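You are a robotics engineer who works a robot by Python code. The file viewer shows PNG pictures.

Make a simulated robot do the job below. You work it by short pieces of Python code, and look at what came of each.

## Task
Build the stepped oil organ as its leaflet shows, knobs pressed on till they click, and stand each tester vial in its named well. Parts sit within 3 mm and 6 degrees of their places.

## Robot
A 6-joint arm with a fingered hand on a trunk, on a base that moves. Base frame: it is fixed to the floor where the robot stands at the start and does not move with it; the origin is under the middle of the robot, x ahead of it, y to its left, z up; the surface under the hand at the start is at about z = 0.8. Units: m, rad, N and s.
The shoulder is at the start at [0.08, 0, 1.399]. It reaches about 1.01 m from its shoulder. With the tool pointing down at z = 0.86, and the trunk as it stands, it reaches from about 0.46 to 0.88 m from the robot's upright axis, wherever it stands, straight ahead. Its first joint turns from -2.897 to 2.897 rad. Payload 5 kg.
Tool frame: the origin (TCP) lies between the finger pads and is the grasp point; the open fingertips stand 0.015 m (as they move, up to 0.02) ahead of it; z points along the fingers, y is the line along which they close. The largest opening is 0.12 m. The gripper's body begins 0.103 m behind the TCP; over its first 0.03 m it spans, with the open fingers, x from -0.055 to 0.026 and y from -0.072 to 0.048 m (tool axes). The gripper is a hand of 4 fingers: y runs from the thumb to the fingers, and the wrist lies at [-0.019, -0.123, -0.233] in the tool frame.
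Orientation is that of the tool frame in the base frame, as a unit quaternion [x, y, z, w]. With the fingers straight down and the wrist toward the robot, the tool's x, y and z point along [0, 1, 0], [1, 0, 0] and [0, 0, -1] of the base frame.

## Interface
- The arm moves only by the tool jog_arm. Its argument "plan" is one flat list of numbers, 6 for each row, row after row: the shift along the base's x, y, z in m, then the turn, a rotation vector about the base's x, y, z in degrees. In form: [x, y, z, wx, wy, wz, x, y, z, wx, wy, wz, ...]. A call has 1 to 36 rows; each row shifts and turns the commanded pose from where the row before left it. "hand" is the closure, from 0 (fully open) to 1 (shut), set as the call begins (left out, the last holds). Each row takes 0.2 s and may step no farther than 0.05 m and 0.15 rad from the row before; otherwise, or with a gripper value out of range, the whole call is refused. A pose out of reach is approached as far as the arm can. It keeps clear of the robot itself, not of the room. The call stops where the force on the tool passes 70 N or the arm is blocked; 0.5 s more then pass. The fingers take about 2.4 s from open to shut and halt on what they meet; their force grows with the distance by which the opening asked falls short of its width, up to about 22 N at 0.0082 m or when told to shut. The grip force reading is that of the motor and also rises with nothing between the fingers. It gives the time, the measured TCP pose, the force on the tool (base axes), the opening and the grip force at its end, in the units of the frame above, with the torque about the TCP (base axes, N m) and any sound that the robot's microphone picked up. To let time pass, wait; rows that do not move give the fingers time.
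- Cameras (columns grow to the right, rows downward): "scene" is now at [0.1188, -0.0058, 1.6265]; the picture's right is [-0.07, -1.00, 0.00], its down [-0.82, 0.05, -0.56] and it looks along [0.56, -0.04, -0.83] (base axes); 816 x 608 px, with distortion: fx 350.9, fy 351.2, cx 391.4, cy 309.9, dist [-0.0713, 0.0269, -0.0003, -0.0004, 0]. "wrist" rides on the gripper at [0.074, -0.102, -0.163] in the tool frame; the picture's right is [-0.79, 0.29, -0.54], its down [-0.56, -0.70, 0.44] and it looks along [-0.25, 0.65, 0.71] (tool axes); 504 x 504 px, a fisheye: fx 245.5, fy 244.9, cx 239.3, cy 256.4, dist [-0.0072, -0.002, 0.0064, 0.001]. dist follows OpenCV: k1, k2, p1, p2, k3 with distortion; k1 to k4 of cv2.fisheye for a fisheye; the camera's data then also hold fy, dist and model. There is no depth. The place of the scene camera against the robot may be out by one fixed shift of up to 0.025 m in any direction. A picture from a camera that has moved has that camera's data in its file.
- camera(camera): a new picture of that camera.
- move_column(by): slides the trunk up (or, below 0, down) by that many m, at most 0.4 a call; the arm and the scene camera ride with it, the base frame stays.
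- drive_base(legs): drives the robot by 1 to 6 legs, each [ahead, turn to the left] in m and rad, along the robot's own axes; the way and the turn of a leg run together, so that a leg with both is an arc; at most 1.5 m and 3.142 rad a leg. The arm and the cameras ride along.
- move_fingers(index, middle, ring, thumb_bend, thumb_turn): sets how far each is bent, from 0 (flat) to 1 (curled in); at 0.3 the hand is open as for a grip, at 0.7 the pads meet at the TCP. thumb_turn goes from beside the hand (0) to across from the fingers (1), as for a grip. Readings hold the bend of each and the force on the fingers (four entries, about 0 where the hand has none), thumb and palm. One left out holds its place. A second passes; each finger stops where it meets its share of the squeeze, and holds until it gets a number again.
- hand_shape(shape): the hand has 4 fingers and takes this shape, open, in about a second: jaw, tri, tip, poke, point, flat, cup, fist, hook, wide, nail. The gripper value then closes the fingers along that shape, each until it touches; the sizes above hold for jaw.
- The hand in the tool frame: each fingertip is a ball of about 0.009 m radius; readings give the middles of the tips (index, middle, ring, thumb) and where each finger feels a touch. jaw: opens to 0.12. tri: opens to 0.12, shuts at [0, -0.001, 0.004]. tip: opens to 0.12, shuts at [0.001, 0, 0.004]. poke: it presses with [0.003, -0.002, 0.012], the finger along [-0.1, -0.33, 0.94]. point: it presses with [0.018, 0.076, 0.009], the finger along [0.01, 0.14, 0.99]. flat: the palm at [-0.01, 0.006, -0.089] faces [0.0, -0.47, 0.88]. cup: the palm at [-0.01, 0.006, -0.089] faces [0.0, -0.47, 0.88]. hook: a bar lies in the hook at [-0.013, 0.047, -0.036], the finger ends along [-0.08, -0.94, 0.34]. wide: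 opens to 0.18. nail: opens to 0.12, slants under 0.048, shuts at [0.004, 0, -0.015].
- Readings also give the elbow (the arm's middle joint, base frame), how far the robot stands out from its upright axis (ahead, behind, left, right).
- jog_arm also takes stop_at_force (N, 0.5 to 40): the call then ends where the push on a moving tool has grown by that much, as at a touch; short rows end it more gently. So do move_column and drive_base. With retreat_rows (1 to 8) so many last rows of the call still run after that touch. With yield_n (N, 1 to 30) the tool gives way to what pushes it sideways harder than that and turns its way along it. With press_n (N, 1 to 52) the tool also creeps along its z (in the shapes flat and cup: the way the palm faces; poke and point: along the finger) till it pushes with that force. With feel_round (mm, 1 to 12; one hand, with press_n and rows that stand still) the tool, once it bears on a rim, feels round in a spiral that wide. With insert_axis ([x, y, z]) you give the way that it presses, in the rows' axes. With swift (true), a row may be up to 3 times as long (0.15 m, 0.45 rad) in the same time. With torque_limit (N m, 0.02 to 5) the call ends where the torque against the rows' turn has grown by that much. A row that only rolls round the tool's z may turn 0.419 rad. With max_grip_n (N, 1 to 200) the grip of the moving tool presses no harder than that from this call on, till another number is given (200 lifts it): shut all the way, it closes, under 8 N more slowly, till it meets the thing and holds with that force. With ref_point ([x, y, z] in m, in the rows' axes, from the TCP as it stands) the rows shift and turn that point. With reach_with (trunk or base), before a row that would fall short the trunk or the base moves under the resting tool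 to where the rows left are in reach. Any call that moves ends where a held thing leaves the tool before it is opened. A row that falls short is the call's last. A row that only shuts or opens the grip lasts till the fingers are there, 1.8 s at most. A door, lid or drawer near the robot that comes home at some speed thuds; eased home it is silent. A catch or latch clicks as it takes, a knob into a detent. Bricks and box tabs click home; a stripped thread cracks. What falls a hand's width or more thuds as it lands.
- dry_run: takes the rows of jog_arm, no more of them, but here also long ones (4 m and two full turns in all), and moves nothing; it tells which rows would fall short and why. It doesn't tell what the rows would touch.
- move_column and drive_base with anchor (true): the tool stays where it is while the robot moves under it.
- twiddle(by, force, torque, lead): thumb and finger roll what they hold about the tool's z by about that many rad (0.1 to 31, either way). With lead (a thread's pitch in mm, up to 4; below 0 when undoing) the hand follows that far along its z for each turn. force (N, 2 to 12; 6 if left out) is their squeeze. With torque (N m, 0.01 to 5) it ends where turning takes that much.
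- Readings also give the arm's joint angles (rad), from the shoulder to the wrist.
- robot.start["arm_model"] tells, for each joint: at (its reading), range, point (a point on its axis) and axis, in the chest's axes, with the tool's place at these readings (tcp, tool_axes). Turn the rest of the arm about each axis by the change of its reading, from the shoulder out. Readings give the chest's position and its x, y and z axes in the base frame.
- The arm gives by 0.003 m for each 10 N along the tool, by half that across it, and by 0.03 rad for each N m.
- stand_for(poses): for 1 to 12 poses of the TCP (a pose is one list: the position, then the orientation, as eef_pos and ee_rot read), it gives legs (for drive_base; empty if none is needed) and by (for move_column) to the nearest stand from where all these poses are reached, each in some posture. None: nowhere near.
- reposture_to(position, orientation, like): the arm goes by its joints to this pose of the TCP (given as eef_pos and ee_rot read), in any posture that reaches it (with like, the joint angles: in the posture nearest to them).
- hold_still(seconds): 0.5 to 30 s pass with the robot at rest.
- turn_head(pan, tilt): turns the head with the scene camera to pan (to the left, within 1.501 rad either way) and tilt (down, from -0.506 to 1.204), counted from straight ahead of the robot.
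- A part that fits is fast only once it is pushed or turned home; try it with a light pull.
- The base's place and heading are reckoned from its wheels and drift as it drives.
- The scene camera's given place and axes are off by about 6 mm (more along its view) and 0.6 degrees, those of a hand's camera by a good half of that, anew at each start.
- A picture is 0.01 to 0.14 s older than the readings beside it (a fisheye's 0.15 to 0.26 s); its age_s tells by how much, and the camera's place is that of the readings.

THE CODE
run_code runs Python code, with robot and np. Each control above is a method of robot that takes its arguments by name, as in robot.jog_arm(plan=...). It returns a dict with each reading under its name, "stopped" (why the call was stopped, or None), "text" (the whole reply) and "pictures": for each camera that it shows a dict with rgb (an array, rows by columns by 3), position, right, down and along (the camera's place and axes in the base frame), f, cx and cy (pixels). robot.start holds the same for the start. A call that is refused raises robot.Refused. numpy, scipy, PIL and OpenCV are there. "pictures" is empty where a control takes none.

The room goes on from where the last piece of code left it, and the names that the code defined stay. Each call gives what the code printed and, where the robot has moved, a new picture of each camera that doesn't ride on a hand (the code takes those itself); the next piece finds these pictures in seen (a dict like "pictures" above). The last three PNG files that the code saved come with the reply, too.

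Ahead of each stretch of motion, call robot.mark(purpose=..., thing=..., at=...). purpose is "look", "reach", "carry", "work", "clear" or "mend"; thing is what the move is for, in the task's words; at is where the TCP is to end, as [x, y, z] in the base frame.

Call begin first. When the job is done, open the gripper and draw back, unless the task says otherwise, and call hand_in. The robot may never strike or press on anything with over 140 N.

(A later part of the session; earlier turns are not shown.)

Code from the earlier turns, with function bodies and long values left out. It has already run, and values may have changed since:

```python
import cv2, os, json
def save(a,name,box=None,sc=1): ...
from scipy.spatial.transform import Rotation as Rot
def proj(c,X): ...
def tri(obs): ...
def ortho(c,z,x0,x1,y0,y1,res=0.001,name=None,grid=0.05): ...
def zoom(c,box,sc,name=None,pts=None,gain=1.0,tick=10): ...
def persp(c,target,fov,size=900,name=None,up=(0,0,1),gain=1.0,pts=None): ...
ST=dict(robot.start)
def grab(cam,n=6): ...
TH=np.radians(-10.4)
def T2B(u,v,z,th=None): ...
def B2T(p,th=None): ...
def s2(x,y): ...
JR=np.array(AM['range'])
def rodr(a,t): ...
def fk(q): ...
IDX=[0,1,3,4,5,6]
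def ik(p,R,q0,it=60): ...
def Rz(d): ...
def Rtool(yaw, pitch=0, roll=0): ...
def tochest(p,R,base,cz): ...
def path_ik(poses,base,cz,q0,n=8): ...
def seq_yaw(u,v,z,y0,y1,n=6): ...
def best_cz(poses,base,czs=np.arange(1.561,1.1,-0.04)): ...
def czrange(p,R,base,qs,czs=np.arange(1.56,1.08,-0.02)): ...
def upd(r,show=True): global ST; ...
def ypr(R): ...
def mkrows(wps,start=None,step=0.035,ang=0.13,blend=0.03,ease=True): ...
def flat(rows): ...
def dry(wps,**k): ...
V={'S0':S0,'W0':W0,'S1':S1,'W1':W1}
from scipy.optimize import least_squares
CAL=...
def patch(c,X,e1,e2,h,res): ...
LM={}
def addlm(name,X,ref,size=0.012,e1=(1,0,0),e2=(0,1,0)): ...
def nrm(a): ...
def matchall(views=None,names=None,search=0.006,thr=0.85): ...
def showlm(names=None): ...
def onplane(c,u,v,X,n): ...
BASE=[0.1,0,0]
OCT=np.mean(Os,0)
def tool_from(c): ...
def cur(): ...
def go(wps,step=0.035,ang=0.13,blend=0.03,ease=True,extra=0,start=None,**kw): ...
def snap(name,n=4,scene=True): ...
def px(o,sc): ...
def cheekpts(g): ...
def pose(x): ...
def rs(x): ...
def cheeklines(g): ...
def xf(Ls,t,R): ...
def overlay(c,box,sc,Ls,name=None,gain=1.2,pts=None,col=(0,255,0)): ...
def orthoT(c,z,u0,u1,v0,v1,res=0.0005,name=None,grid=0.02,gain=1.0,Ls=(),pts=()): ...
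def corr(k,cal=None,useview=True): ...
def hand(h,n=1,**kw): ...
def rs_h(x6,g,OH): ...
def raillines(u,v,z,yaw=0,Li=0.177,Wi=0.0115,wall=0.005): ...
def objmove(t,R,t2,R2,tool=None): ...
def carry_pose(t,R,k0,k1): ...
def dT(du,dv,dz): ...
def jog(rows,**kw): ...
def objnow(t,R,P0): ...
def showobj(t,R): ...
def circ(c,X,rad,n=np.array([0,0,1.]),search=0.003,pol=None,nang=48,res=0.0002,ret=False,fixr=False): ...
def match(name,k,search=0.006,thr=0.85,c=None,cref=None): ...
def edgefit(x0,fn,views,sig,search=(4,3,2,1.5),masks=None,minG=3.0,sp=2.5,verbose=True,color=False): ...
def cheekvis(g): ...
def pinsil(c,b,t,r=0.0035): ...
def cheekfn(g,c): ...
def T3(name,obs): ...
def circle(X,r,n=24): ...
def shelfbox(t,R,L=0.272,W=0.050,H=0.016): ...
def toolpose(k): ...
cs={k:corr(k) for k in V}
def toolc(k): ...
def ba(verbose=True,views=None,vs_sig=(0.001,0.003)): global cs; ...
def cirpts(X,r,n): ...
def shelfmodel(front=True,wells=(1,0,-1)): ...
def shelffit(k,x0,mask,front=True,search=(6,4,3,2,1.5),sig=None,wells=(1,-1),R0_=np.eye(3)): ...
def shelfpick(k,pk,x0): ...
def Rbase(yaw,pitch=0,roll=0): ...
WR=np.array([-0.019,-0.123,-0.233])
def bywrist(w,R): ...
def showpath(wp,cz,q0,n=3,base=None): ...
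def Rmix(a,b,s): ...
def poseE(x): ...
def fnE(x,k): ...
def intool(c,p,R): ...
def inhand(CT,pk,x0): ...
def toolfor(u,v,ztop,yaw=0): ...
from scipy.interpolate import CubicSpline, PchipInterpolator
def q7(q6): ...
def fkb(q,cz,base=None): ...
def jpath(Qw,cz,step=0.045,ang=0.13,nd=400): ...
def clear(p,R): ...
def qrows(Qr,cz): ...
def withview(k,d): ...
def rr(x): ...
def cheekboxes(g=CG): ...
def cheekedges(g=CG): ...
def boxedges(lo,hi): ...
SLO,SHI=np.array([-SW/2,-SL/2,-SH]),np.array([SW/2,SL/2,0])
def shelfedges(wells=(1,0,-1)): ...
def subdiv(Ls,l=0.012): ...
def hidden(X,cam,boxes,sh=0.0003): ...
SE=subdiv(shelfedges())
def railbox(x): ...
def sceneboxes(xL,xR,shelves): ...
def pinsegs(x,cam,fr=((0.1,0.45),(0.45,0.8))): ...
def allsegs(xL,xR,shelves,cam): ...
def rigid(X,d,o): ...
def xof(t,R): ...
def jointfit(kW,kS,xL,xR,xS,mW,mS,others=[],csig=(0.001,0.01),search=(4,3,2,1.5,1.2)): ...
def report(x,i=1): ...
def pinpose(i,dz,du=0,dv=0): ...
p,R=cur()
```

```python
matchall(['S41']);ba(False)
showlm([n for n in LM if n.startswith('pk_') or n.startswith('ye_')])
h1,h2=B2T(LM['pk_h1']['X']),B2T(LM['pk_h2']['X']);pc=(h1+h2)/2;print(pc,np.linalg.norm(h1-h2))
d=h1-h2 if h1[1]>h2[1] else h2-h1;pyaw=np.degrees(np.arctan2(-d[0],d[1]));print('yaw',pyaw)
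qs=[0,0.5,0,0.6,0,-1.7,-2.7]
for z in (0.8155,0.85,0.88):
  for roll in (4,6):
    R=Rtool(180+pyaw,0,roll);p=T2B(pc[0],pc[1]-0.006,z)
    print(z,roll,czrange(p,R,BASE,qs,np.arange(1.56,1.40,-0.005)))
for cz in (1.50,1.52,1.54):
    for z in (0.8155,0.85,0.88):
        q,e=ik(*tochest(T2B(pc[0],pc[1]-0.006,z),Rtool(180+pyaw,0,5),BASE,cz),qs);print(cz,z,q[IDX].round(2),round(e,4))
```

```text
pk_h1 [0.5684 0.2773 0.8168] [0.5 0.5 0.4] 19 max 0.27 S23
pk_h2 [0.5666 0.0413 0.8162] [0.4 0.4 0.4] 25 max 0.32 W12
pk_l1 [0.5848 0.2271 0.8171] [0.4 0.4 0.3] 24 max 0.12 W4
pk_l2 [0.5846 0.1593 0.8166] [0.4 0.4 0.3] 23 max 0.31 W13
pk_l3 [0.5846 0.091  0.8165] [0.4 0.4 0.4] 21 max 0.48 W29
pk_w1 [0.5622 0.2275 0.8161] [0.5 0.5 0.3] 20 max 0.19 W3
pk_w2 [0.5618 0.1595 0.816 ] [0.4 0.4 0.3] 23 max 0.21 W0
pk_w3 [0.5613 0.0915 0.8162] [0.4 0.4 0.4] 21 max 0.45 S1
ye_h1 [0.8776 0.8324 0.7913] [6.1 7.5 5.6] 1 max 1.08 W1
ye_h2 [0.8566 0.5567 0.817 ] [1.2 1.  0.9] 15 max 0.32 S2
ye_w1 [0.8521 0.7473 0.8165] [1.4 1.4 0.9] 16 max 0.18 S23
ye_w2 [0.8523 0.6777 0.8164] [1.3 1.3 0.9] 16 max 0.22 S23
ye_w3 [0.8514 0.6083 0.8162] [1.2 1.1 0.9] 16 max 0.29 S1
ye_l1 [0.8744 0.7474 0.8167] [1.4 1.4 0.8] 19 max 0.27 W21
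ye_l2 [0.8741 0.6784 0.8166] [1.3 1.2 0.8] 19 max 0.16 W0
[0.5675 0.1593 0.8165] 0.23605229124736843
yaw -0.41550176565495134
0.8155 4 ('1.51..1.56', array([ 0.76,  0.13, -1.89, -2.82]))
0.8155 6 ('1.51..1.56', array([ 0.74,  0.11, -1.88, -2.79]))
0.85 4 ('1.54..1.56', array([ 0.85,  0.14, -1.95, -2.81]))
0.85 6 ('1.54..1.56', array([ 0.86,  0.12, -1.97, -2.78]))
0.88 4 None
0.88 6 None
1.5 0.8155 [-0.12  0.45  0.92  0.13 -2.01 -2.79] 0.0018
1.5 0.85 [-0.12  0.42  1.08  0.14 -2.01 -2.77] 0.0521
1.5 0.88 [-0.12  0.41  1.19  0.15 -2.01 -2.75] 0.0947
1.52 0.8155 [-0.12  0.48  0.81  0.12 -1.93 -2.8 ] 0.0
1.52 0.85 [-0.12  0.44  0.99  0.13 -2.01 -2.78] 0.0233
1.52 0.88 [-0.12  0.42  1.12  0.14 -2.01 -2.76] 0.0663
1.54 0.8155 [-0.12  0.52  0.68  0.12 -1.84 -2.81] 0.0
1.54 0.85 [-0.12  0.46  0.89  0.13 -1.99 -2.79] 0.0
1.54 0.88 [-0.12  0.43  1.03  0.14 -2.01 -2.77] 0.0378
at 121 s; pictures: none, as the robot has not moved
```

```python
CZ=1.552
OBST={'table':([0.505,-0.39,0],[0.95,0.82,0.80]),'org1':([0.53,-0.335,0],[0.61,-0.05,0.884]),'org2':([0.605,-0.335,0],[0.67,-0.05,0.924]),'org3':([0.663,-0.335,0],[0.74,-0.05,0.964]),
 'wshelf':([0.745,-0.32,1.115],[0.95,0.163,1.135]),'leaf':([0.77,-0.30,1.135],[0.95,0.14,1.5]),'wall':([0.948,-2,0],[1.5,2,3]),'pinkb':([0.71,0.27,0],[0.79,0.34,0.925]),'vyel':([0.615,0.02,0],[0.645,0.05,0.865]),'vteal':([0.69,0.215,0],[0.72,0.245,0.865])}
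def handspheres(op=0.07):
    h=op/2+0.009
    S=[([0.008,h,0.005],0.009),([-0.014,h,0.005],0.009),([-0.036,h,0],0.009),([0,-h,0.003],0.009)]
    k=0.036+0.45*op
    S+=[([x,k,-0.035],0.011) for x in(0.012,-0.014,-0.04)]+[([x,0.04,-0.085],0.014) for x in(0.012,-0.014,-0.044)]+[([0,-(0.036+0.3*op),-0.045],0.014),([0,-0.045,-0.085],0.02),([-0.015,-0.02,-0.12],0.045)]
    S+=[(list(OCT),0.022),(list((OCT+WR)/2+[0,0.01,0.0]),0.03),(list(WR*0.72),0.045),(list(WR),0.06)]
    return np.array([s[0] for s in S]),np.array([s[1] for s in S])
def clr(p,R,op=0.07,extra=None,elbow=None,skip=()):
    C,r=handspheres(op);X=C@R.T+p
    if elbow is not None:
        w=p+R@WR;X=np.vstack([X]+[w+(elbow-w)*f for f in(0.2,0.4,0.6,0.8,1)]);r=np.r_[r,[0.06]*5]
    if extra is not None: X=np.vstack([X,extra@R.T+p]);r=np.r_[r,np.zeros(len(extra))]
    Tt=X@Rz(np.degrees(TH));o={}
    for n,(lo,hi) in OBST.items():
        if n in skip: continue
        d=np.linalg.norm(np.maximum(np.maximum(np.array(lo)-Tt,Tt-np.array(hi)),0),axis=1)-r;o[n]=(d.min(),int(d.argmin()))
    s=sorted(o.items(),key=lambda a:a[1][0])[:3]
    return ' '.join('%s %.3f(%d)'%(n,a,b) for n,(a,b) in s)
Rp=Rtool(180+pyaw,0,5)
qg,e=ik(*tochest(T2B(pc[0],pc[1]-0.006,0.856),Rp,BASE,CZ),qs);print(qg[IDX].round(2),e)
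q0=np.array(ST['joint angles'])[IDX]
Qw=np.array([q0,[0.85,-0.15,1.35,-0.35,0.55,0.1],[0.35,0.08,1.3,-0.05,-0.6,-1.0],[0.0,0.32,1.12,0.1,-1.55,-2.2],qg[IDX]])
Qr=jpath(Qw,CZ,step=0.049,ang=0.146);print(len(Qr))
for q in Qr[::2].tolist()+[Qr[-1].tolist()]:
    q=np.array(q);p,R,pts=fkb(q7(q),CZ);print(q.round(2),B2T(p).round(3),clr(p,R,elbow=pts[3]),'elb',(pts[3]-[0.1,0,0]).round(2))
```

```text
[-0.12  0.47  0.86  0.13 -1.97 -2.79] 0.0
35
[ 1.24 -0.25  1.24 -0.68  1.45  0.65] [ 0.51  -0.168  1.044] org1 0.108(3) org2 0.111(3) org3 0.147(3) elb [0.06 0.06 1.15]
[ 1.1  -0.22  1.29 -0.55  1.13  0.48] [ 0.555 -0.219  1.034] org2 0.077(3) org1 0.090(10) org3 0.107(3) elb [0.06 0.05 1.15]
[ 0.93 -0.17  1.34 -0.41  0.72  0.22] [ 0.612 -0.255  1.003] org2 0.029(3) org3 0.057(3) org1 0.064(13) elb [0.06 0.03 1.14]
[ 0.78 -0.13  1.35 -0.3   0.39 -0.02] [ 0.653 -0.25   0.953] org2 -0.009(3) org3 0.009(0) org1 0.029(3) elb [0.07 0.01 1.14]
[ 0.66 -0.08  1.34 -0.22  0.12 -0.26] [ 0.683 -0.224  0.91 ] org2 -0.014(10) org3 -0.009(0) org1 0.009(10) elb [ 0.09 -0.    1.14]
[ 0.55 -0.03  1.33 -0.16 -0.12 -0.49] [ 0.702 -0.188  0.877] org2 -0.020(11) org3 -0.019(12) org1 0.010(10) elb [ 0.1  -0.01  1.14]
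[ 0.46  0.02  1.32 -0.11 -0.34 -0.71] [ 0.713 -0.148  0.855] org3 -0.043(12) org2 -0.020(11) org1 0.018(13) elb [ 0.12 -0.02  1.15]
[ 0.38  0.06  1.3  -0.06 -0.53 -0.93] [ 0.717 -0.108  0.84 ] org3 -0.045(12) org2 -0.025(12) table 0.018(0) elb [ 0.14 -0.02  1.15]
[ 0.3   0.11  1.29 -0.03 -0.72 -1.13] [ 0.714 -0.069  0.831] org2 -0.017(11) org3 -0.017(11) table 0.001(0) elb [ 0.16 -0.02  1.15]
[ 0.24  0.15  1.27  0.   -0.89 -1.33] [ 0.708 -0.033  0.825] org2 -0.013(10) org3 -0.013(10) table -0.009(0) elb [ 0.17 -0.02  1.15]
[ 0.18  0.18  1.24  0.03 -1.04 -1.53] [0.698 0.001 0.822] table -0.009(0) org3 0.005(3) org2 0.013(3) elb [ 0.19 -0.02  1.16]
[ 0.12  0.22  1.21  0.06 -1.2  -1.73] [0.686 0.033 0.822] table -0.009(0) vyel 0.025(10) org3 0.036(3) elb [ 0.21 -0.02  1.16]
[ 0.07  0.26  1.18  0.08 -1.34 -1.92] [0.672 0.062 0.824] table -0.009(0) vyel 0.026(10) wshelf 0.041(16) elb [ 0.22 -0.01  1.17]
[ 0.02  0.3   1.14  0.09 -1.49 -2.12] [0.656 0.089 0.829] table -0.007(0) wshelf 0.028(16) vyel 0.029(3) elb [ 0.24 -0.    1.17]
[-0.03  0.35  1.09  0.11 -1.63 -2.31] [0.638 0.113 0.836] table 0.003(1) wshelf 0.015(16) vyel 0.039(3) elb [0.25 0.   1.18]
[-0.07  0.39  1.01  0.12 -1.77 -2.5 ] [0.613 0.132 0.841] wshelf 0.007(16) table 0.014(1) leaf 0.040(16) elb [0.27 0.01 1.19]
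[-0.1   0.44  0.92  0.12 -1.9  -2.69] [0.583 0.147 0.849] wshelf 0.005(16) table 0.030(1) leaf 0.042(16) elb [0.29 0.02 1.2 ]
[-0.12  0.47  0.86  0.13 -1.97 -2.79] [0.567 0.153 0.856] wshelf 0.008(16) table 0.041(1) leaf 0.046(16) elb [0.3  0.03 1.21]
[-0.12  0.47  0.86  0.13 -1.97 -2.79] [0.567 0.153 0.856] wshelf 0.008(16) table 0.041(1) leaf 0.046(16) elb [0.3  0.03 1.21]
at 121 s; pictures: none, as the robot has not moved
```

```python
print([ (k,np.round(B2T(V[k]['tcp']),2).tolist()) for k in V if k[0]=='S'])
def showhand(k,name,box,sc=4):
    st=V[k]['st'];q=np.array(st['joint angles']);p,R,pts=fkb(q,st['chest position'][2],[st['chest position'][0],0,0])
    c=corr(k);Ls=[]
    w=np.array(st['eef_pos'])+Rot.from_quat(st['ee_rot']).as_matrix()@WR
    a=w-c['position'];a/=np.linalg.norm(a);e1=np.cross(a,[0,0,1.]);e1/=np.linalg.norm(e1);e2=np.cross(a,e1)
    for r in(0.04,0.06):
        P=[w+r*(np.cos(t)*e1+np.sin(t)*e2) for t in np.linspace(0,2*np.pi,25)];Ls+=list(zip(P[:-1],P[1:]))
    u=proj(c,w).astype(int);overlay(c,(u[0]-110,u[1]-120,u[0]+110,u[1]+100),4,Ls,name,gain=1.6)
showhand('S37','a.png',None);showhand('S23','b.png',None)
```

```text
[('S0', [0.55, 0.04, 1.07]), ('S1', [0.64, 0.06, 1.07]), ('S2', [0.66, 0.11, 1.04]), ('S3', [0.7, 0.17, 1.0]), ('S4', [0.78, 0.16, 0.88]), ('S7', [0.68, -0.31, 0.93]), ('S12', [0.74, 0.1, 0.94]), ('S15', [0.68, -0.07, 0.92]), ('S21', [0.66, 0.27, 1.03]), ('S23', [0.89, 0.29, 0.84]), ('S29', [0.56, -0.06, 0.94]), ('S30', [0.56, -0.05, 1.08]), ('S32', [0.23, 0.08, 0.41]), ('S36', [0.52, -0.18, 0.95]), ('S37', [0.57, -0.17, 0.9]), ('S38', [0.57, -0.17, 0.89]), ('S39', [0.57, -0.17, 0.89]), ('S40', [0.57, -0.17, 0.87]), ('S41', [0.51, -0.17, 0.88])]
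at 121 s; pictures: a.png, b.png
```

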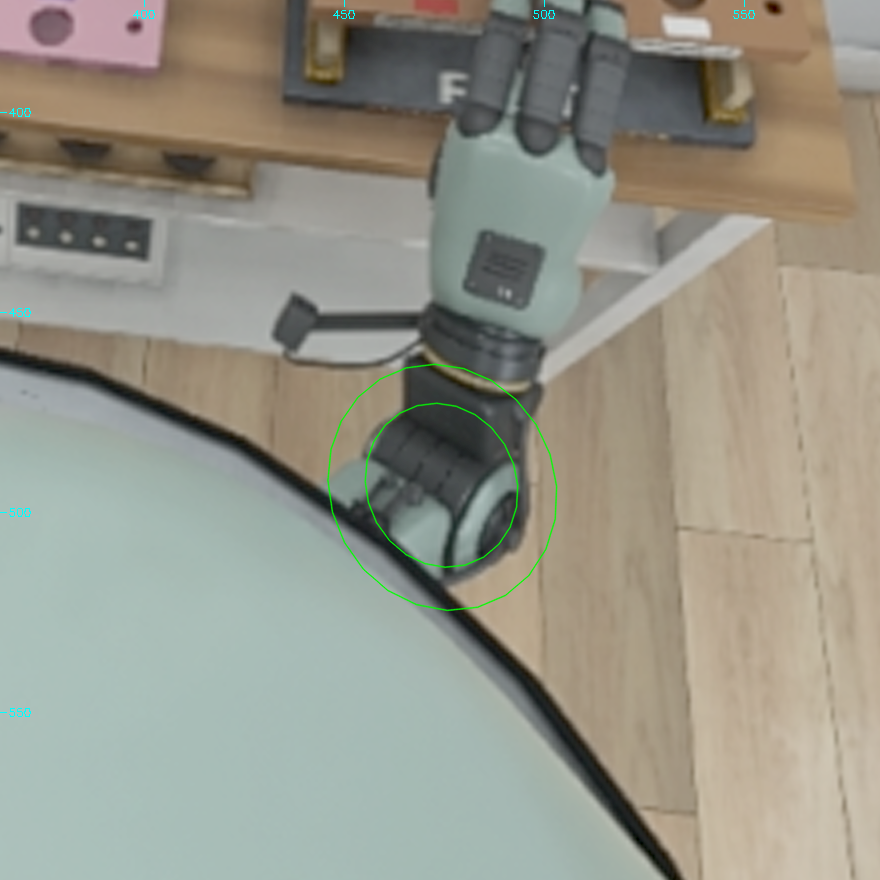

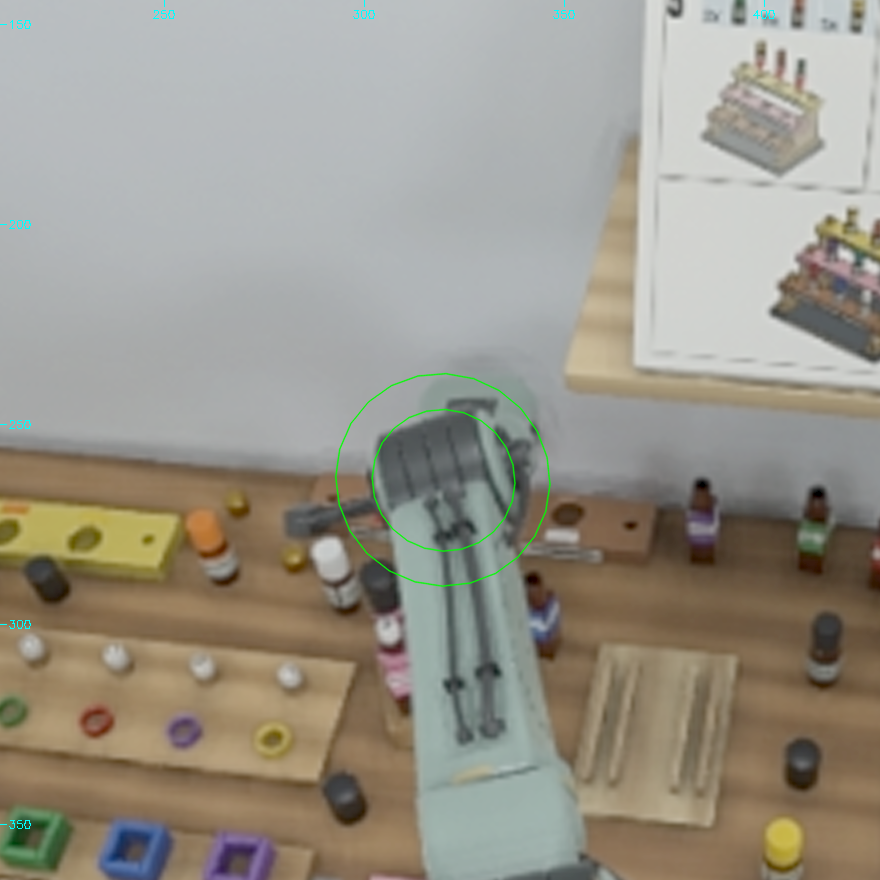

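```python
def handspheres(op=0.07):
    h=op/2+0.009
    S=[([0.008,h,0.005],0.009),([-0.014,h,0.005],0.009),([-0.036,h,0],0.009),([0,-h,0.003],0.009)]
    k=0.036+0.45*op
    S+=[([x,k,-0.035],0.011) for x in(0.012,-0.014,-0.04)]+[([x,0.04,-0.085],0.014) for x in(0.012,-0.014,-0.044)]+[([0,-(0.036+0.3*op),-0.045],0.014),([0,-0.045,-0.085],0.02),([-0.015,-0.02,-0.12],0.045)]
    S+=[(list(OCT),0.02),(list((OCT+WR*0.75)/2),0.015),(list(WR*0.75),0.04),(list(WR),0.048)]
    return np.array([s[0] for s in S]),np.array([s[1] for s in S])
def clr(p,R,op=0.07,extra=None,elbow=None,skip=(),n=3):
    C,r=handspheres(op);X=C@R.T+p
    if elbow is not None:
        w=p+R@WR;X=np.vstack([X]+[w+(elbow-w)*f for f in(0.2,0.4,0.6,0.8,1)]);r=np.r_[r,[0.042,0.048,0.055,0.06,0.065]]
    if extra is not None: X=np.vstack([X,extra@R.T+p]);r=np.r_[r,np.zeros(len(extra))]
    Tt=X@Rz(np.degrees(TH));o={}
    for nm,(lo,hi) in OBST.items():
        if nm in skip: continue
        d=np.linalg.norm(np.maximum(np.maximum(np.array(lo)-Tt,Tt-np.array(hi)),0),axis=1)-r;o[nm]=(d.min(),int(d.argmin()))
    s=sorted(o.items(),key=lambda a:a[1][0])[:n]
    return ' '.join('%s %.3f(%d)'%(nm,a,b) for nm,(a,b) in s)
def qpos(pT,q567,q0,cz):
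    f=least_squares(lambda a:fkb(q7(np.r_[a,q567]),cz)[0]-T2B(*pT),np.array(q0[:3],float));return np.r_[f.x,q567]
qg,e=ik(*tochest(T2B(pc[0],pc[1]-0.006,0.85),Rp,BASE,CZ),qs)
Qw=[q0]
for pT,w in [((0.535,-0.13,1.05),(-0.4,0.6,0.15)),((0.56,-0.04,1.02),(-0.15,-0.35,-0.6)),((0.57,0.07,0.955),(0.03,-1.2,-1.5)),((0.568,0.14,0.89),(0.11,-1.78,-2.4))]:
    Qw.append(qpos(pT,w,Qw[-1],CZ))
Qw=np.array(Qw+[qg[IDX]]);print(Qw.round(2))
Qr=jpath(Qw,CZ,step=0.049,ang=0.146);print(len(Qr))
def showq(Qr,cz,every=2,**k):
    for q in Qr[::every].tolist()+[Qr[-1].tolist()]:
        q=np.array(q);p,R,pts=fkb(q7(q),cz);print(q.round(2),B2T(p).round(3),clr(p,R,elbow=pts[3],**k),'elb',(pts[3]-[BASE[0],BASE[1],0]).round(2))
showq(Qr,CZ)
```

```text
[[ 1.24 -0.25  1.24 -0.68  1.45  0.65]
 [ 0.78 -0.54  1.78 -0.4   0.6   0.15]
 [ 0.3  -0.55  2.13 -0.15 -0.35 -0.6 ]
 [ 0.   -0.27  2.06  0.03 -1.2  -1.5 ]
 [-0.12  0.07  1.63  0.11 -1.78 -2.4 ]
 [-0.12  0.47  0.83  0.13 -1.94 -2.8 ]]
33
[ 1.24 -0.25  1.24 -0.68  1.45  0.65] [ 0.51  -0.168  1.044] org1 0.108(3) org2 0.111(3) org3 0.147(3) elb [0.06 0.06 1.15]
[ 1.04 -0.42  1.5  -0.55  1.09  0.45] [ 0.519 -0.144  1.046] org1 0.111(3) org2 0.112(3) org3 0.146(3) elb [0.01 0.11 1.17]
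[ 0.79 -0.54  1.77 -0.4   0.62  0.16] [ 0.534 -0.13   1.05 ] org2 0.114(3) org1 0.117(3) org3 0.144(3) elb [-0.04  0.13  1.18]
[ 0.55 -0.55  1.99 -0.28  0.17 -0.16] [ 0.567 -0.106  1.064] org2 0.115(3) org3 0.130(3) wshelf 0.136(0) elb [-0.07  0.09  1.18]
[ 0.39 -0.55  2.1  -0.2  -0.15 -0.42] [ 0.572 -0.067  1.052] org3 0.108(0) org2 0.113(3) wshelf 0.129(4) elb [-0.09  0.07  1.18]
[ 0.28 -0.55  2.13 -0.14 -0.38 -0.63] [ 0.557 -0.036  1.013] org3 0.085(0) org2 0.092(0) org1 0.105(3) elb [-0.09  0.05  1.18]
[ 0.2  -0.52  2.12 -0.09 -0.6  -0.84] [ 0.547 -0.009  0.979] org2 0.077(1) org3 0.082(2) org1 0.083(3) elb [-0.08  0.03  1.18]
[ 0.12 -0.44  2.11 -0.04 -0.82 -1.06] [0.551 0.019 0.962] org1 0.080(3) vyel 0.081(0) org2 0.090(3) elb [-0.06  0.02  1.17]
[ 0.05 -0.36  2.09 -0.   -1.02 -1.28] [0.561 0.046 0.956] vyel 0.075(0) org2 0.087(3) org1 0.093(3) elb [-0.03  0.01  1.16]
[ 0.   -0.27  2.06  0.03 -1.2  -1.5 ] [0.57  0.07  0.955] vyel 0.083(0) org2 0.095(3) org1 0.111(3) elb [0.01 0.   1.15]
[-0.04 -0.2   2.01  0.06 -1.36 -1.72] [0.571 0.09  0.946] vyel 0.091(0) table 0.106(0) org2 0.106(3) elb [ 0.04 -0.    1.15]
[-0.07 -0.13  1.93  0.08 -1.51 -1.93] [0.567 0.107 0.929] table 0.088(0) vyel 0.088(3) org2 0.120(3) elb [ 0.06 -0.    1.14]
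[-0.1  -0.06  1.82  0.09 -1.64 -2.14] [0.563 0.123 0.911] table 0.071(0) vyel 0.078(3) vteal 0.128(2) elb [0.09 0.   1.14]
[-0.12  0.04  1.67  0.11 -1.76 -2.35] [0.565 0.137 0.893] table 0.057(0) vyel 0.076(3) vteal 0.132(3) elb [0.13 0.01 1.15]
[-0.12  0.19  1.42  0.12 -1.86 -2.56] [0.577 0.148 0.873] table 0.043(1) vyel 0.082(3) wshelf 0.085(16) elb [0.19 0.01 1.16]
[-0.12  0.37  1.06  0.12 -1.93 -2.73] [0.574 0.153 0.854] table 0.033(1) wshelf 0.035(16) leaf 0.070(16) elb [0.26 0.02 1.19]
[-0.12  0.47  0.83  0.13 -1.94 -2.8 ] [0.567 0.153 0.85 ] wshelf 0.022(16) table 0.035(1) leaf 0.061(16) elb [0.3  0.03 1.21]
[-0.12  0.47  0.83  0.13 -1.94 -2.8 ] [0.567 0.153 0.85 ] wshelf 0.022(16) table 0.035(1) leaf 0.061(16) elb [0.3  0.03 1.21]
at 121 s; pictures: none, as the robot has not moved
```

```python
Qw=np.array([q0,[0.98,-0.26,1.52,-0.42,0.6,0.18],[0.66,-0.2,1.82,-0.17,-0.4,-0.55],[0.25,-0.1,1.95,0.02,-1.25,-1.45],[-0.06,0.1,1.64,0.11,-1.8,-2.35],qg[IDX]])
Qr=jpath(Qw,CZ,step=0.049,ang=0.146);print(len(Qr));showq(Qr,CZ)
rows=qrows(Qr,CZ)
```

```text
36
[ 1.24 -0.25  1.24 -0.68  1.45  0.65] [ 0.51  -0.168  1.044] org1 0.108(3) org2 0.111(3) org3 0.147(3) elb [0.06 0.06 1.15]
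[ 1.15 -0.26  1.34 -0.58  1.16  0.5 ] [ 0.537 -0.216  1.042] org2 0.095(3) org1 0.102(10) org3 0.126(3) elb [0.05 0.06 1.15]
[ 1.03 -0.26  1.47 -0.46  0.76  0.28] [ 0.566 -0.264  1.033] org2 0.075(3) org1 0.097(10) org3 0.104(3) elb [0.05 0.06 1.15]
[ 0.91 -0.25  1.6  -0.35  0.35  0.02] [ 0.59  -0.283  1.017] org2 0.058(3) org3 0.084(0) org1 0.086(3) elb [0.04 0.05 1.15]
[ 0.79 -0.23  1.73 -0.26 -0.03 -0.25] [ 0.613 -0.277  1.008] org2 0.051(3) org3 0.057(0) org1 0.086(3) elb [0.04 0.04 1.15]
[ 0.68 -0.2   1.81 -0.18 -0.35 -0.51] [ 0.629 -0.244  0.997] org3 0.033(0) org2 0.046(3) wshelf 0.075(6) elb [0.05 0.03 1.15]
[ 0.58 -0.18  1.86 -0.12 -0.6  -0.73] [ 0.637 -0.199  0.983] org3 0.009(0) org2 0.041(3) wshelf 0.074(6) elb [0.05 0.02 1.14]
[ 0.48 -0.16  1.9  -0.07 -0.81 -0.94] [ 0.642 -0.149  0.976] org3 -0.007(0) org2 0.034(0) wshelf 0.074(9) elb [0.06 0.01 1.14]
[ 0.38 -0.14  1.93 -0.03 -1.   -1.14] [ 0.642 -0.101  0.973] org3 -0.009(0) org2 0.022(0) wshelf 0.078(9) elb [0.06 0.01 1.14]
[ 0.3  -0.12  1.95  0.   -1.16 -1.34] [ 0.638 -0.057  0.971] org3 0.008(1) org2 0.025(0) org1 0.076(0) elb [0.07 0.   1.14]
[ 0.22 -0.09  1.95  0.03 -1.31 -1.53] [ 0.633 -0.018  0.968] org3 0.041(3) org2 0.054(3) vyel 0.066(0) elb [ 0.08 -0.    1.14]
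[ 0.15 -0.06  1.92  0.05 -1.44 -1.72] [0.624 0.018 0.957] org3 0.045(3) vyel 0.052(0) org2 0.054(3) elb [ 0.09 -0.    1.14]
[ 0.08 -0.02  1.86  0.07 -1.56 -1.9 ] [0.612 0.051 0.943] vyel 0.048(0) org3 0.068(3) org2 0.069(3) elb [ 0.11 -0.    1.14]
[ 0.01  0.02  1.79  0.09 -1.67 -2.08] [0.6   0.082 0.927] vyel 0.065(0) table 0.087(0) org2 0.095(3) elb [ 0.13 -0.    1.15]
[-0.04  0.07  1.69  0.11 -1.77 -2.27] [0.59  0.109 0.912] vyel 0.068(3) table 0.075(0) vteal 0.114(2) elb [0.15 0.   1.15]
[-0.08  0.16  1.52  0.12 -1.85 -2.47] [0.59  0.131 0.893] table 0.061(1) vyel 0.071(3) wshelf 0.091(16) elb [0.18 0.01 1.16]
[-0.11  0.29  1.24  0.12 -1.91 -2.65] [0.584 0.147 0.867] table 0.041(1) wshelf 0.048(16) leaf 0.077(16) elb [0.23 0.02 1.17]
[-0.12  0.44  0.91  0.13 -1.94 -2.77] [0.571 0.153 0.852] wshelf 0.024(16) table 0.034(1) leaf 0.062(16) elb [0.29 0.02 1.2 ]
[-0.12  0.47  0.83  0.13 -1.94 -2.8 ] [0.567 0.153 0.85 ] wshelf 0.022(16) table 0.035(1) leaf 0.061(16) elb [0.3  0.03 1.21]
at 121 s; pictures: none, as the robot has not moved
```

```python
import time
from scipy.sparse import lil_matrix
def dists(p,R,op,extra=None,elbow=None,skip=()):
    C,r=handspheres(op);X=C@R.T+p
    if elbow is not None:
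        w=p+R@WR;X=np.vstack([X]+[w+(elbow-w)*f for f in(0.2,0.4,0.6,0.8,1)]);r=np.r_[r,[0.042,0.048,0.055,0.06,0.065]]
    if extra is not None: X=np.vstack([X,extra@R.T+p]);r=np.r_[r,np.zeros(len(extra))]
    Tt=X@Rz(np.degrees(TH));B=np.array([v for k,v in OBST.items() if k not in skip],float)
    e=np.maximum(B[:,0,None,:]-Tt,Tt-B[:,1,None,:])
    d=np.linalg.norm(np.maximum(e,0),axis=2)+np.minimum(e.max(2),0)-r
    return d.min(1)
def optpath(Qinit,cz,op=0.07,extra=None,m=0.05,N=14,skip=(),elb=0.05,nfev=25,cost=None):
    Qinit=np.array(Qinit);s=np.r_[0,np.cumsum(np.linalg.norm(np.diff(Qinit,axis=0),axis=1))]
    Q=PchipInterpolator(s,Qinit)(np.linspace(0,s[-1],N+2));qa,qb=Q[0],Q[-1]
    def ev(q):
        p,R,pts=fkb(q7(q),cz);return p,R,pts[3],dists(p,R,op,extra,pts[3],skip)
    da,db=ev(qa)[3],ev(qb)[3];pa,pb=ev(qa)[0],ev(qb)[0];nb=len(da);hd=np.array([np.cos(BASE[2]),np.sin(BASE[2])])
    per=6+3+6+nb+1+6+(1 if cost else 0)
    def rr(x):
        Qa=np.vstack([qa,x.reshape(N,6),qb]);E=[ev(q) for q in Qa[1:-1]];P=np.array([pa]+[e[0] for e in E]+[pb]);o=[]
        for i in range(1,N+1):
            p,R,el,d=E[i-1]
            mm=np.minimum(m,np.minimum(da+0.02*i,db+0.02*(N+1-i)))
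            o.append(np.r_[(Qa[i+1]-2*Qa[i]+Qa[i-1])*2,(P[i+1]-P[i-1])*2,(Qa[i+1]-Qa[i-1])*0.3,np.maximum(mm-d,0)*40,max(elb-(el[:2]-BASE[:2])@hd,0)*40,np.maximum(np.abs(Qa[i]-JR[IDX].mean(1))-(np.diff(JR[IDX],axis=1)[:,0]/2-0.05),0)*20,[cost(p,R)] if cost else []])
        o.append(((P[2:]-2*P[1:-1]+P[:-2])*6).ravel())
        return np.concatenate(o)
    Sp=lil_matrix((per*N+3*N,6*N),dtype=int)
    for i in range(N):
        Sp[per*i:per*(i+1),max(0,6*(i-1)):6*(i+2)]=1;Sp[per*N+3*i:per*N+3*i+3,max(0,6*(i-1)):6*(i+2)]=1
    t0=time.time();f=least_squares(rr,Q[1:-1].ravel(),jac_sparsity=Sp,max_nfev=nfev);print('opt %.1fs'%(time.time()-t0),round(f.cost,3))
    return np.vstack([qa,f.x.reshape(N,6),qb])
Qo=optpath(Qw,CZ);Qr=jpath(Qo,CZ,step=0.049,ang=0.146);print(len(Qr));showq(Qr,CZ)
```

```text
opt 4.1s 0.803
36
[ 1.24 -0.25  1.24 -0.68  1.45  0.65] [ 0.51  -0.168  1.044] org1 0.108(3) org2 0.111(3) org3 0.147(3) elb [0.06 0.06 1.15]
[ 1.11 -0.24  1.34 -0.61  1.13  0.49] [ 0.555 -0.208  1.038] org2 0.081(3) org1 0.094(10) org3 0.109(3) elb [0.05 0.05 1.15]
[ 0.95 -0.22  1.47 -0.51  0.69  0.27] [ 0.604 -0.249  1.031] org2 0.059(3) org3 0.070(3) org1 0.090(13) elb [0.05 0.04 1.15]
[ 0.81 -0.2   1.63 -0.41  0.23  0.04] [ 0.636 -0.267  1.027] org3 0.050(3) org2 0.058(3) wshelf 0.074(4) elb [0.05 0.03 1.15]
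[ 0.69 -0.19  1.79 -0.31 -0.22 -0.2 ] [ 0.646 -0.253  1.025] wshelf 0.053(4) org3 0.053(3) org2 0.065(3) elb [0.05 0.03 1.15]
[ 0.59 -0.18  1.94 -0.22 -0.61 -0.43] [ 0.64  -0.213  1.026] wshelf 0.051(6) org3 0.060(0) org2 0.076(3) elb [0.05 0.02 1.14]
[ 0.5  -0.18  2.06 -0.14 -0.91 -0.66] [ 0.628 -0.162  1.032] wshelf 0.049(6) org3 0.055(0) leaf 0.080(6) elb [0.05 0.02 1.14]
[ 0.41 -0.16  2.14 -0.09 -1.13 -0.87] [ 0.62  -0.113  1.039] wshelf 0.052(6) org3 0.054(0) leaf 0.083(6) elb [0.05 0.01 1.14]
[ 0.33 -0.14  2.14 -0.05 -1.31 -1.05] [ 0.611 -0.071  1.029] org3 0.042(0) wshelf 0.071(6) org2 0.078(0) elb [0.06 0.01 1.14]
[ 0.25 -0.1   2.13 -0.02 -1.45 -1.24] [ 0.606 -0.034  1.023] org3 0.054(1) org2 0.079(0) wshelf 0.088(9) elb [0.08 0.   1.14]
[ 0.17 -0.06  2.07 -0.   -1.57 -1.42] [ 0.6   -0.004  1.004] org3 0.075(2) org2 0.085(0) vyel 0.101(0) elb [ 0.09 -0.    1.14]
[ 0.11 -0.02  1.98  0.01 -1.68 -1.6 ] [0.595 0.023 0.984] org3 0.081(3) vyel 0.081(0) org2 0.082(3) elb [ 0.11 -0.    1.14]
[ 0.05  0.04  1.87  0.02 -1.77 -1.78] [0.592 0.048 0.962] vyel 0.069(1) org2 0.079(3) org3 0.081(3) elb [ 0.13 -0.    1.15]
[-0.01  0.1   1.73  0.03 -1.84 -1.96] [0.589 0.071 0.939] vyel 0.070(1) org2 0.088(3) org3 0.096(3) elb [0.16 0.   1.15]
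[-0.05  0.17  1.57  0.05 -1.9  -2.15] [0.585 0.094 0.915] vyel 0.063(3) table 0.079(1) wshelf 0.091(16) elb [0.19 0.01 1.16]
[-0.09  0.25  1.37  0.06 -1.94 -2.35] [0.581 0.116 0.892] vyel 0.053(3) wshelf 0.059(16) table 0.060(1) elb [0.22 0.01 1.17]
[-0.11  0.35  1.13  0.09 -1.96 -2.56] [0.577 0.135 0.869] wshelf 0.033(16) table 0.044(1) leaf 0.066(16) elb [0.25 0.02 1.18]
[-0.12  0.45  0.89  0.12 -1.95 -2.76] [0.57  0.15  0.853] wshelf 0.022(16) table 0.036(1) leaf 0.061(16) elb [0.29 0.03 1.2 ]
[-0.12  0.47  0.83  0.13 -1.94 -2.8 ] [0.567 0.153 0.85 ] wshelf 0.022(16) table 0.035(1) leaf 0.061(16) elb [0.3  0.03 1.21]
at 121 s; pictures: none, as the robot has not moved
```

```python
Qr=jpath(np.vstack([Qo[:-1],0.5*(Qo[-2]+Qo[-1])]),CZ,step=0.049,ang=0.146);rows=qrows(Qr,CZ);print(len(rows),B2T(fkb(q7(Qr[-1]),CZ)[0]))
robot.mark(purpose='reach',thing='pink shelf',at=[round(float(a),3) for a in T2B(pc[0],pc[1]-0.006,0.8155)])
upd(robot.move_column(by=round(CZ-ST['chest position'][2],3)))
d=robot.dry_run(plan=flat(rows));print(d['text'])
if 'every row is in reach' in d['text'] and ST['stopped'] is None:
    upd(robot.jog_arm(plan=flat(rows),hand=0.38))
snap('42');save(V['W42']['rgb'],'w.png',sc=2)
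```

```text
33 [0.5756 0.1416 0.8601]
t 123.9 stop None | T [ 0.5096 -0.1687  1.0412] ypr [-12.8 -88.4  -2.1] F [-0.4, 0.4, -0.1] Tq [-0.01, 0.02, 0.02] w 0.0292 g 0.1 cz 1.553 q [1.237, -0.251, 0.0, 1.232, -0.672, 1.45, 0.642]
every row is in reach
fingertips at the last pose, as now bent (base frame): [[0.568, 0.034, 0.854], [0.575, 0.056, 0.85], [0.582, 0.076, 0.851], [0.615, 0.028, 0.86]]
t 131.2 stop None | T [0.5745 0.1437 0.8587] ypr [171.6   6.9   8.5] F [-1.3, 0.2, -1.0] Tq [-0.02, -0.01, 0.01] w 0.0725 g 0.0 cz 1.5531 q [-0.113, 0.389, 0.0, 1.03, 0.105, -1.95, -2.648]
    {"joints allow a turn about the tool's z of": [5.411, -0.349]}
at 131 s; pictures: scene, w.png
```

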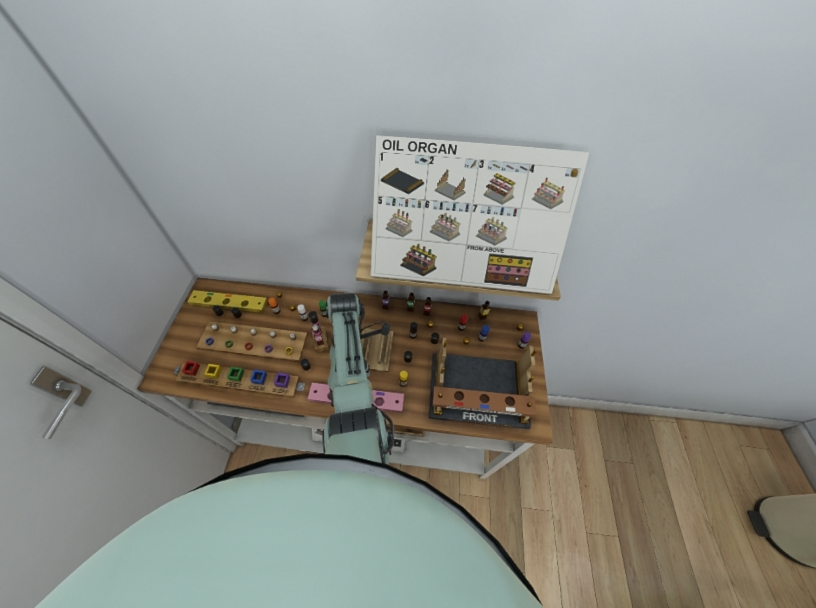

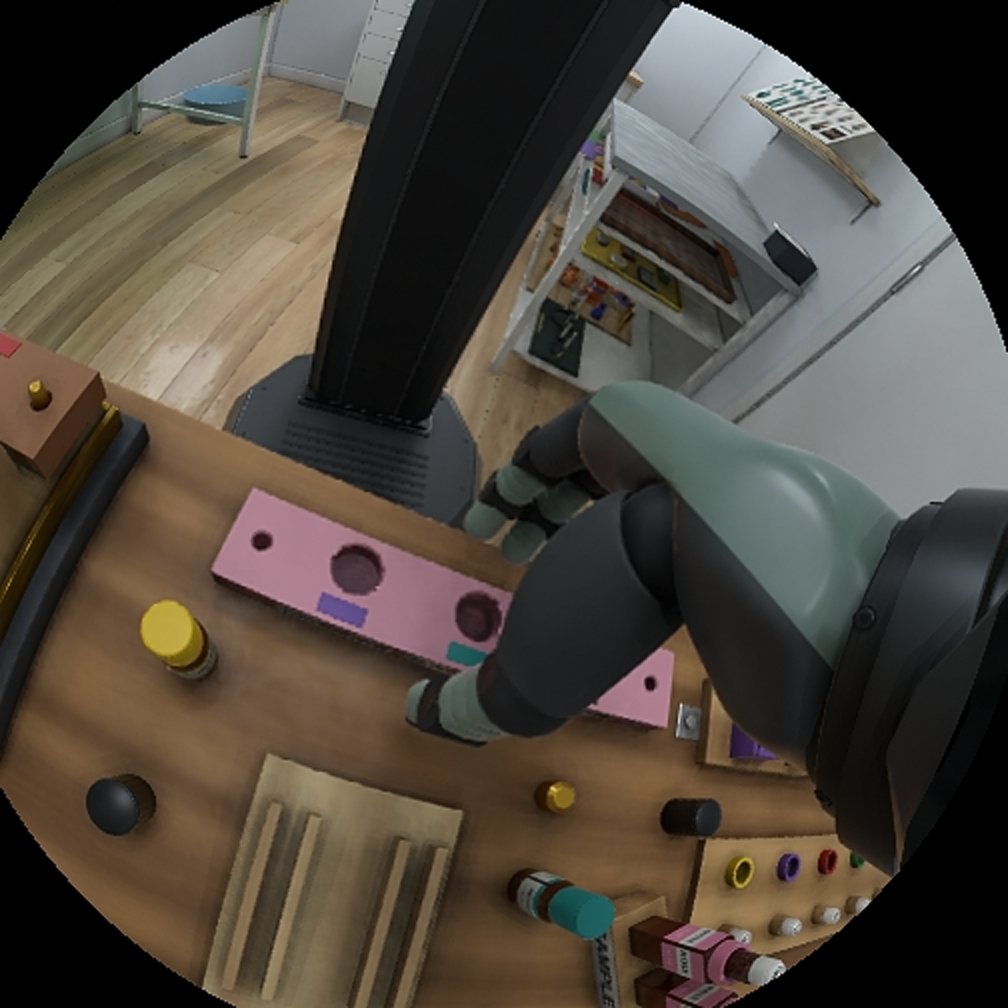

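```python
matchall(['W42','S42']);ba()
print(CAL['view'].get('W42'))
def tipcirc(c,p,R,tips,r=0.009):
    Ls=[]
    for t in tips:
        w=p+R@np.array(t);a=w-c['position'];a/=np.linalg.norm(a);e1=np.cross(a,[0,0.3,1.]);e1/=np.linalg.norm(e1);e2=np.cross(a,e1)
        P=[w+r*(np.cos(t)*e1+np.sin(t)*e2) for t in np.linspace(0,2*np.pi,17)];Ls+=list(zip(P[:-1],P[1:]))
    return Ls
p,R=toolc('W42');print(B2T(p),ypr(R),B2T(ST['eef_pos']),ST['fingertips'])
overlay(cs['W42'],(190,220,300,385),6,tipcirc(cs['W42'],p,R,ST['fingertips']),'a.png',gain=1.6)
xP=np.r_[pc[0],pc[1],0.8165,0,0,np.radians(180+pyaw)]
def shelffit2(k,x0,mask,search=(3,2,1.5,1.2),sig=None,boxes=[]):
    c=cs[k];t,R=pose(x0);A=SE@R.T+t;B=[(t,R,SLO,SHI)]+boxes
    vis=~(hidden(A[:,0],c['position'],B)|hidden(A[:,1],c['position'],B))
    def fn(x,kk):
        return rigid(A[vis],x,t)
    d=edgefit(np.zeros(6),fn,{k:c},sig or [0.004]*3+[0.03]*3,masks={k:mask},search=search,sp=2.0)
    t2=t+d[:3];R2=Rot.from_rotvec(d[3:]).as_matrix()@R
    print(k,'shelf',B2T(t2).round(4),'change mm',(B2T(d[:3])*1000).round(1),'deg',np.degrees(B2T(d[3:])).round(2));return xof(t2,R2),fn(d,k)
m42=np.zeros((504,504),np.uint8);cv2.fillPoly(m42,[np.array([(228,265),(262,208),(300,188),(504,200),(504,450),(405,410),(340,315),(290,360),(245,378),(198,362),(200,336),(240,326),(252,290)])],1);m42=m42>0
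xP2,A=shelffit2('W42',xP,m42)
overlay(cs['W42'],(90,220,350,385),4,A,'b.png',gain=1.2)
```

```text
W [ 3.1  0.7 -6.  -7.6 -2.  -1.9 -1.5  1.  -1.6 -0.1 -0.1] sd [0.4 0.5 0.6 1.6 1.7 1.3 1.3 0.4 1.2 1.  0.7]
S [22.  -5.2  4.5 -5.  -4.2 -0.8  2.5 -0.1  0.3  2.3 -0.6]
{0: array([-1.8, -0.2, -1.4]), 1: array([0., 0., 0.])}
{'W29': (14, 0.1), 'S29': (35, 0.07), 'S36': (35, 0.07), 'S37': (36, 0.07), 'S38': (36, 0.06), 'S41': (36, 0.05), 'W42': (5, 0.26), 'S42': (33, 0.08)}
[-0.0009 -0.0003 -0.0003 -0.0007 -0.0022  0.0067]
[0.5746 0.1417 0.8595] [171.2537   7.1956   8.6303] [0.5745 0.1437 0.8587] [[0.0074, 0.0463, 0.0046], [-0.015, 0.0462, 0.0043], [-0.036, 0.0463, 0.0001], [0.0002, -0.0471, 0.0031]]
edgefit n 321 med 0.2 inl 0.89
W42 shelf [0.5674 0.1598 0.816 ] change mm [-0.1  0.5 -0.5] deg [ 0.51  1.5  -0.01]
at 131 s; pictures: a.png, b.png
```

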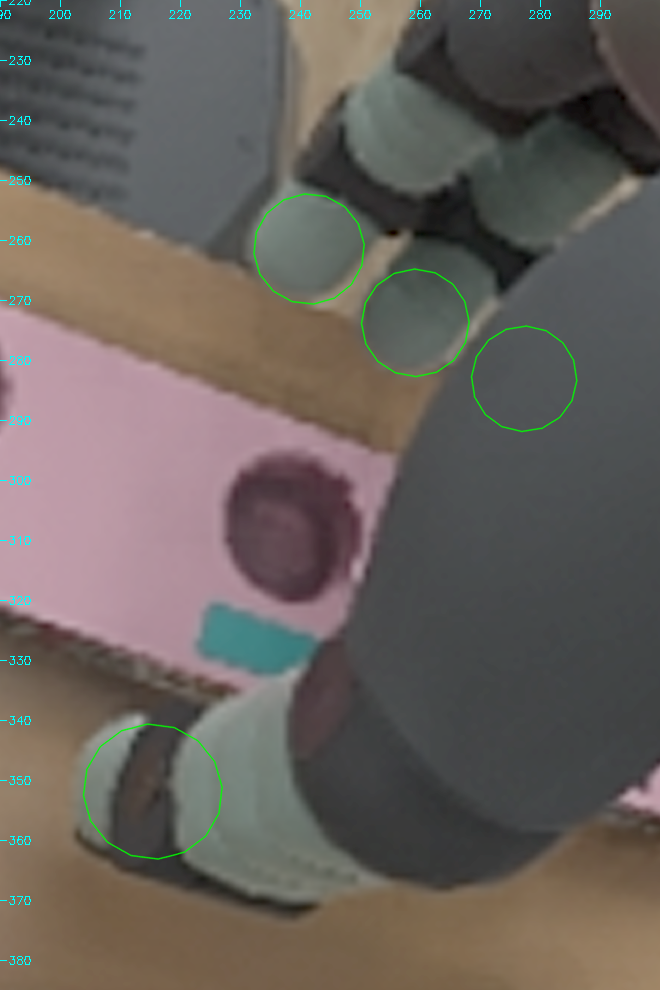

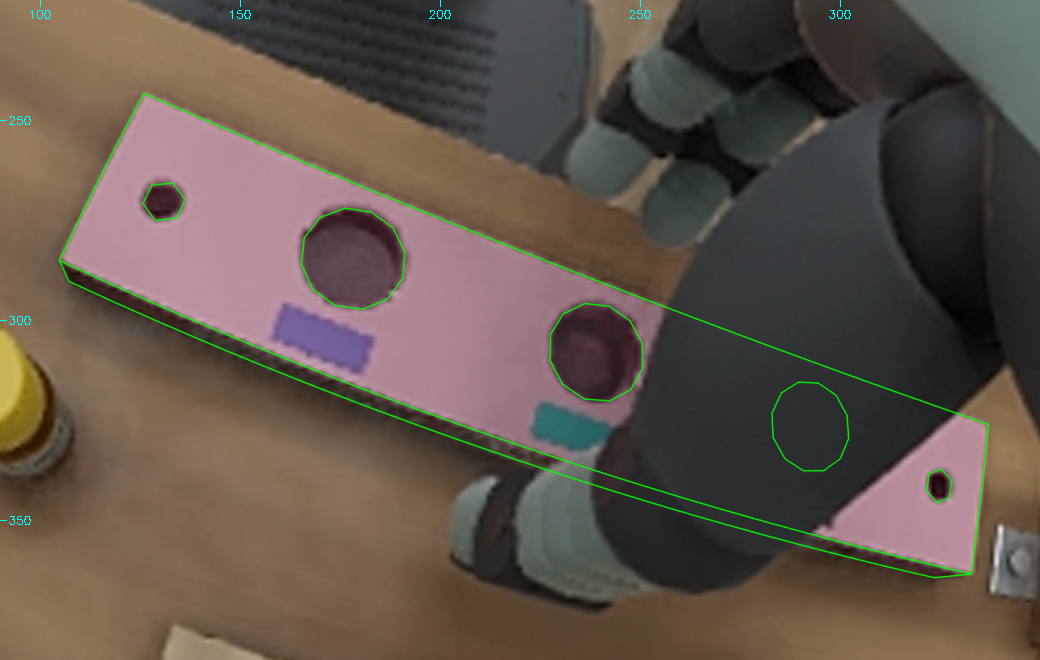

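```python
def rel(pT,RT_,k):
    # target given in the camera-corrected world of view k -> target for go()
    p,R=toolc(k);p0,R0c=cur();D=RT_@R.T
    return p0+(pT-p),D@R0c
tips=np.array([[0.008,0.034,0.005],[-0.014,0.034,0.005],[-0.036,0.034,0.0],[0,-0.034,0.0035]])
Rp=Rtool(180+pyaw,0,5);print((tips@Rp.T)[:,2])
zg=0.7985+0.0015+0.009-(tips@Rp.T)[:,2].min();print(zg)
w1=rel(T2B(0.5675,0.1553,0.84),Rp,'W42');w2=rel(T2B(0.5675,0.1553,zg+0.006),Rp,'W42')
dry([w1,w2],step=0.012)
go([w1,w2],step=0.012,blend=0.006)
snap('43',scene=False);cs['W43']=corr('W43')
xP3,A=shelffit2('W43',xP2,m42,search=(5,3,2,1.5))
t,R_=pose(xP3);p,R=toolc('W43');print('shelf in tool',(R.T@(t-p)*1000).round(1),'tips in shelf frame',((np.array(ST['fingertips'])@R.T+p-t)@R_*1000).round(1))
overlay(cs['W43'],(90,220,350,385),4,A,'b.png',gain=1.2)
```

```text
[-0.0043 -0.0062 -0.0031 -0.0035]
0.8152011538889259
5 every row is in reach
fingertips at the last pose, as now bent (base frame): [[0.54, 0.051, 0.818], [0.545, 0.073, 0.815], [0.549, 0.094, 0.818], [0.633, 0.041, 0.817]]
t 132.5 stop None | T [0.5686 0.1551 0.8202] ypr [179.6  -0.    5. ] F [0.0, 0.2, 0.2] Tq [0.0, -0.02, 0.0] w 0.0725 g 0.0 cz 1.5531 q [-0.122, 0.545, 0.0, 0.609, 0.119, -1.794, -2.813]
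    {"joints allow a turn about the tool's z of": [5.585, -0.175]}
   now [0.5683 0.1546 0.8201] [179.66  -0.06   5.04] err mm [ 1.2 -2.3 -1.3] rows 5
edgefit n 403 med 0.14 inl 0.87
W43 shelf [0.5669 0.1593 0.8145] change mm [-0.4 -0.5 -1.5] deg [-0.06 -0.23 -0.16]
shelf in tool [-5.2  1.4  5.2] tips in shelf frame [[ 44.9  12.7   0.9]
 [ 44.8  -9.6  -1. ]
 [ 45.1 -31.    1.2]
 [-48.4   5.    3.7]]
at 133 s; pictures: scene, b.png
```

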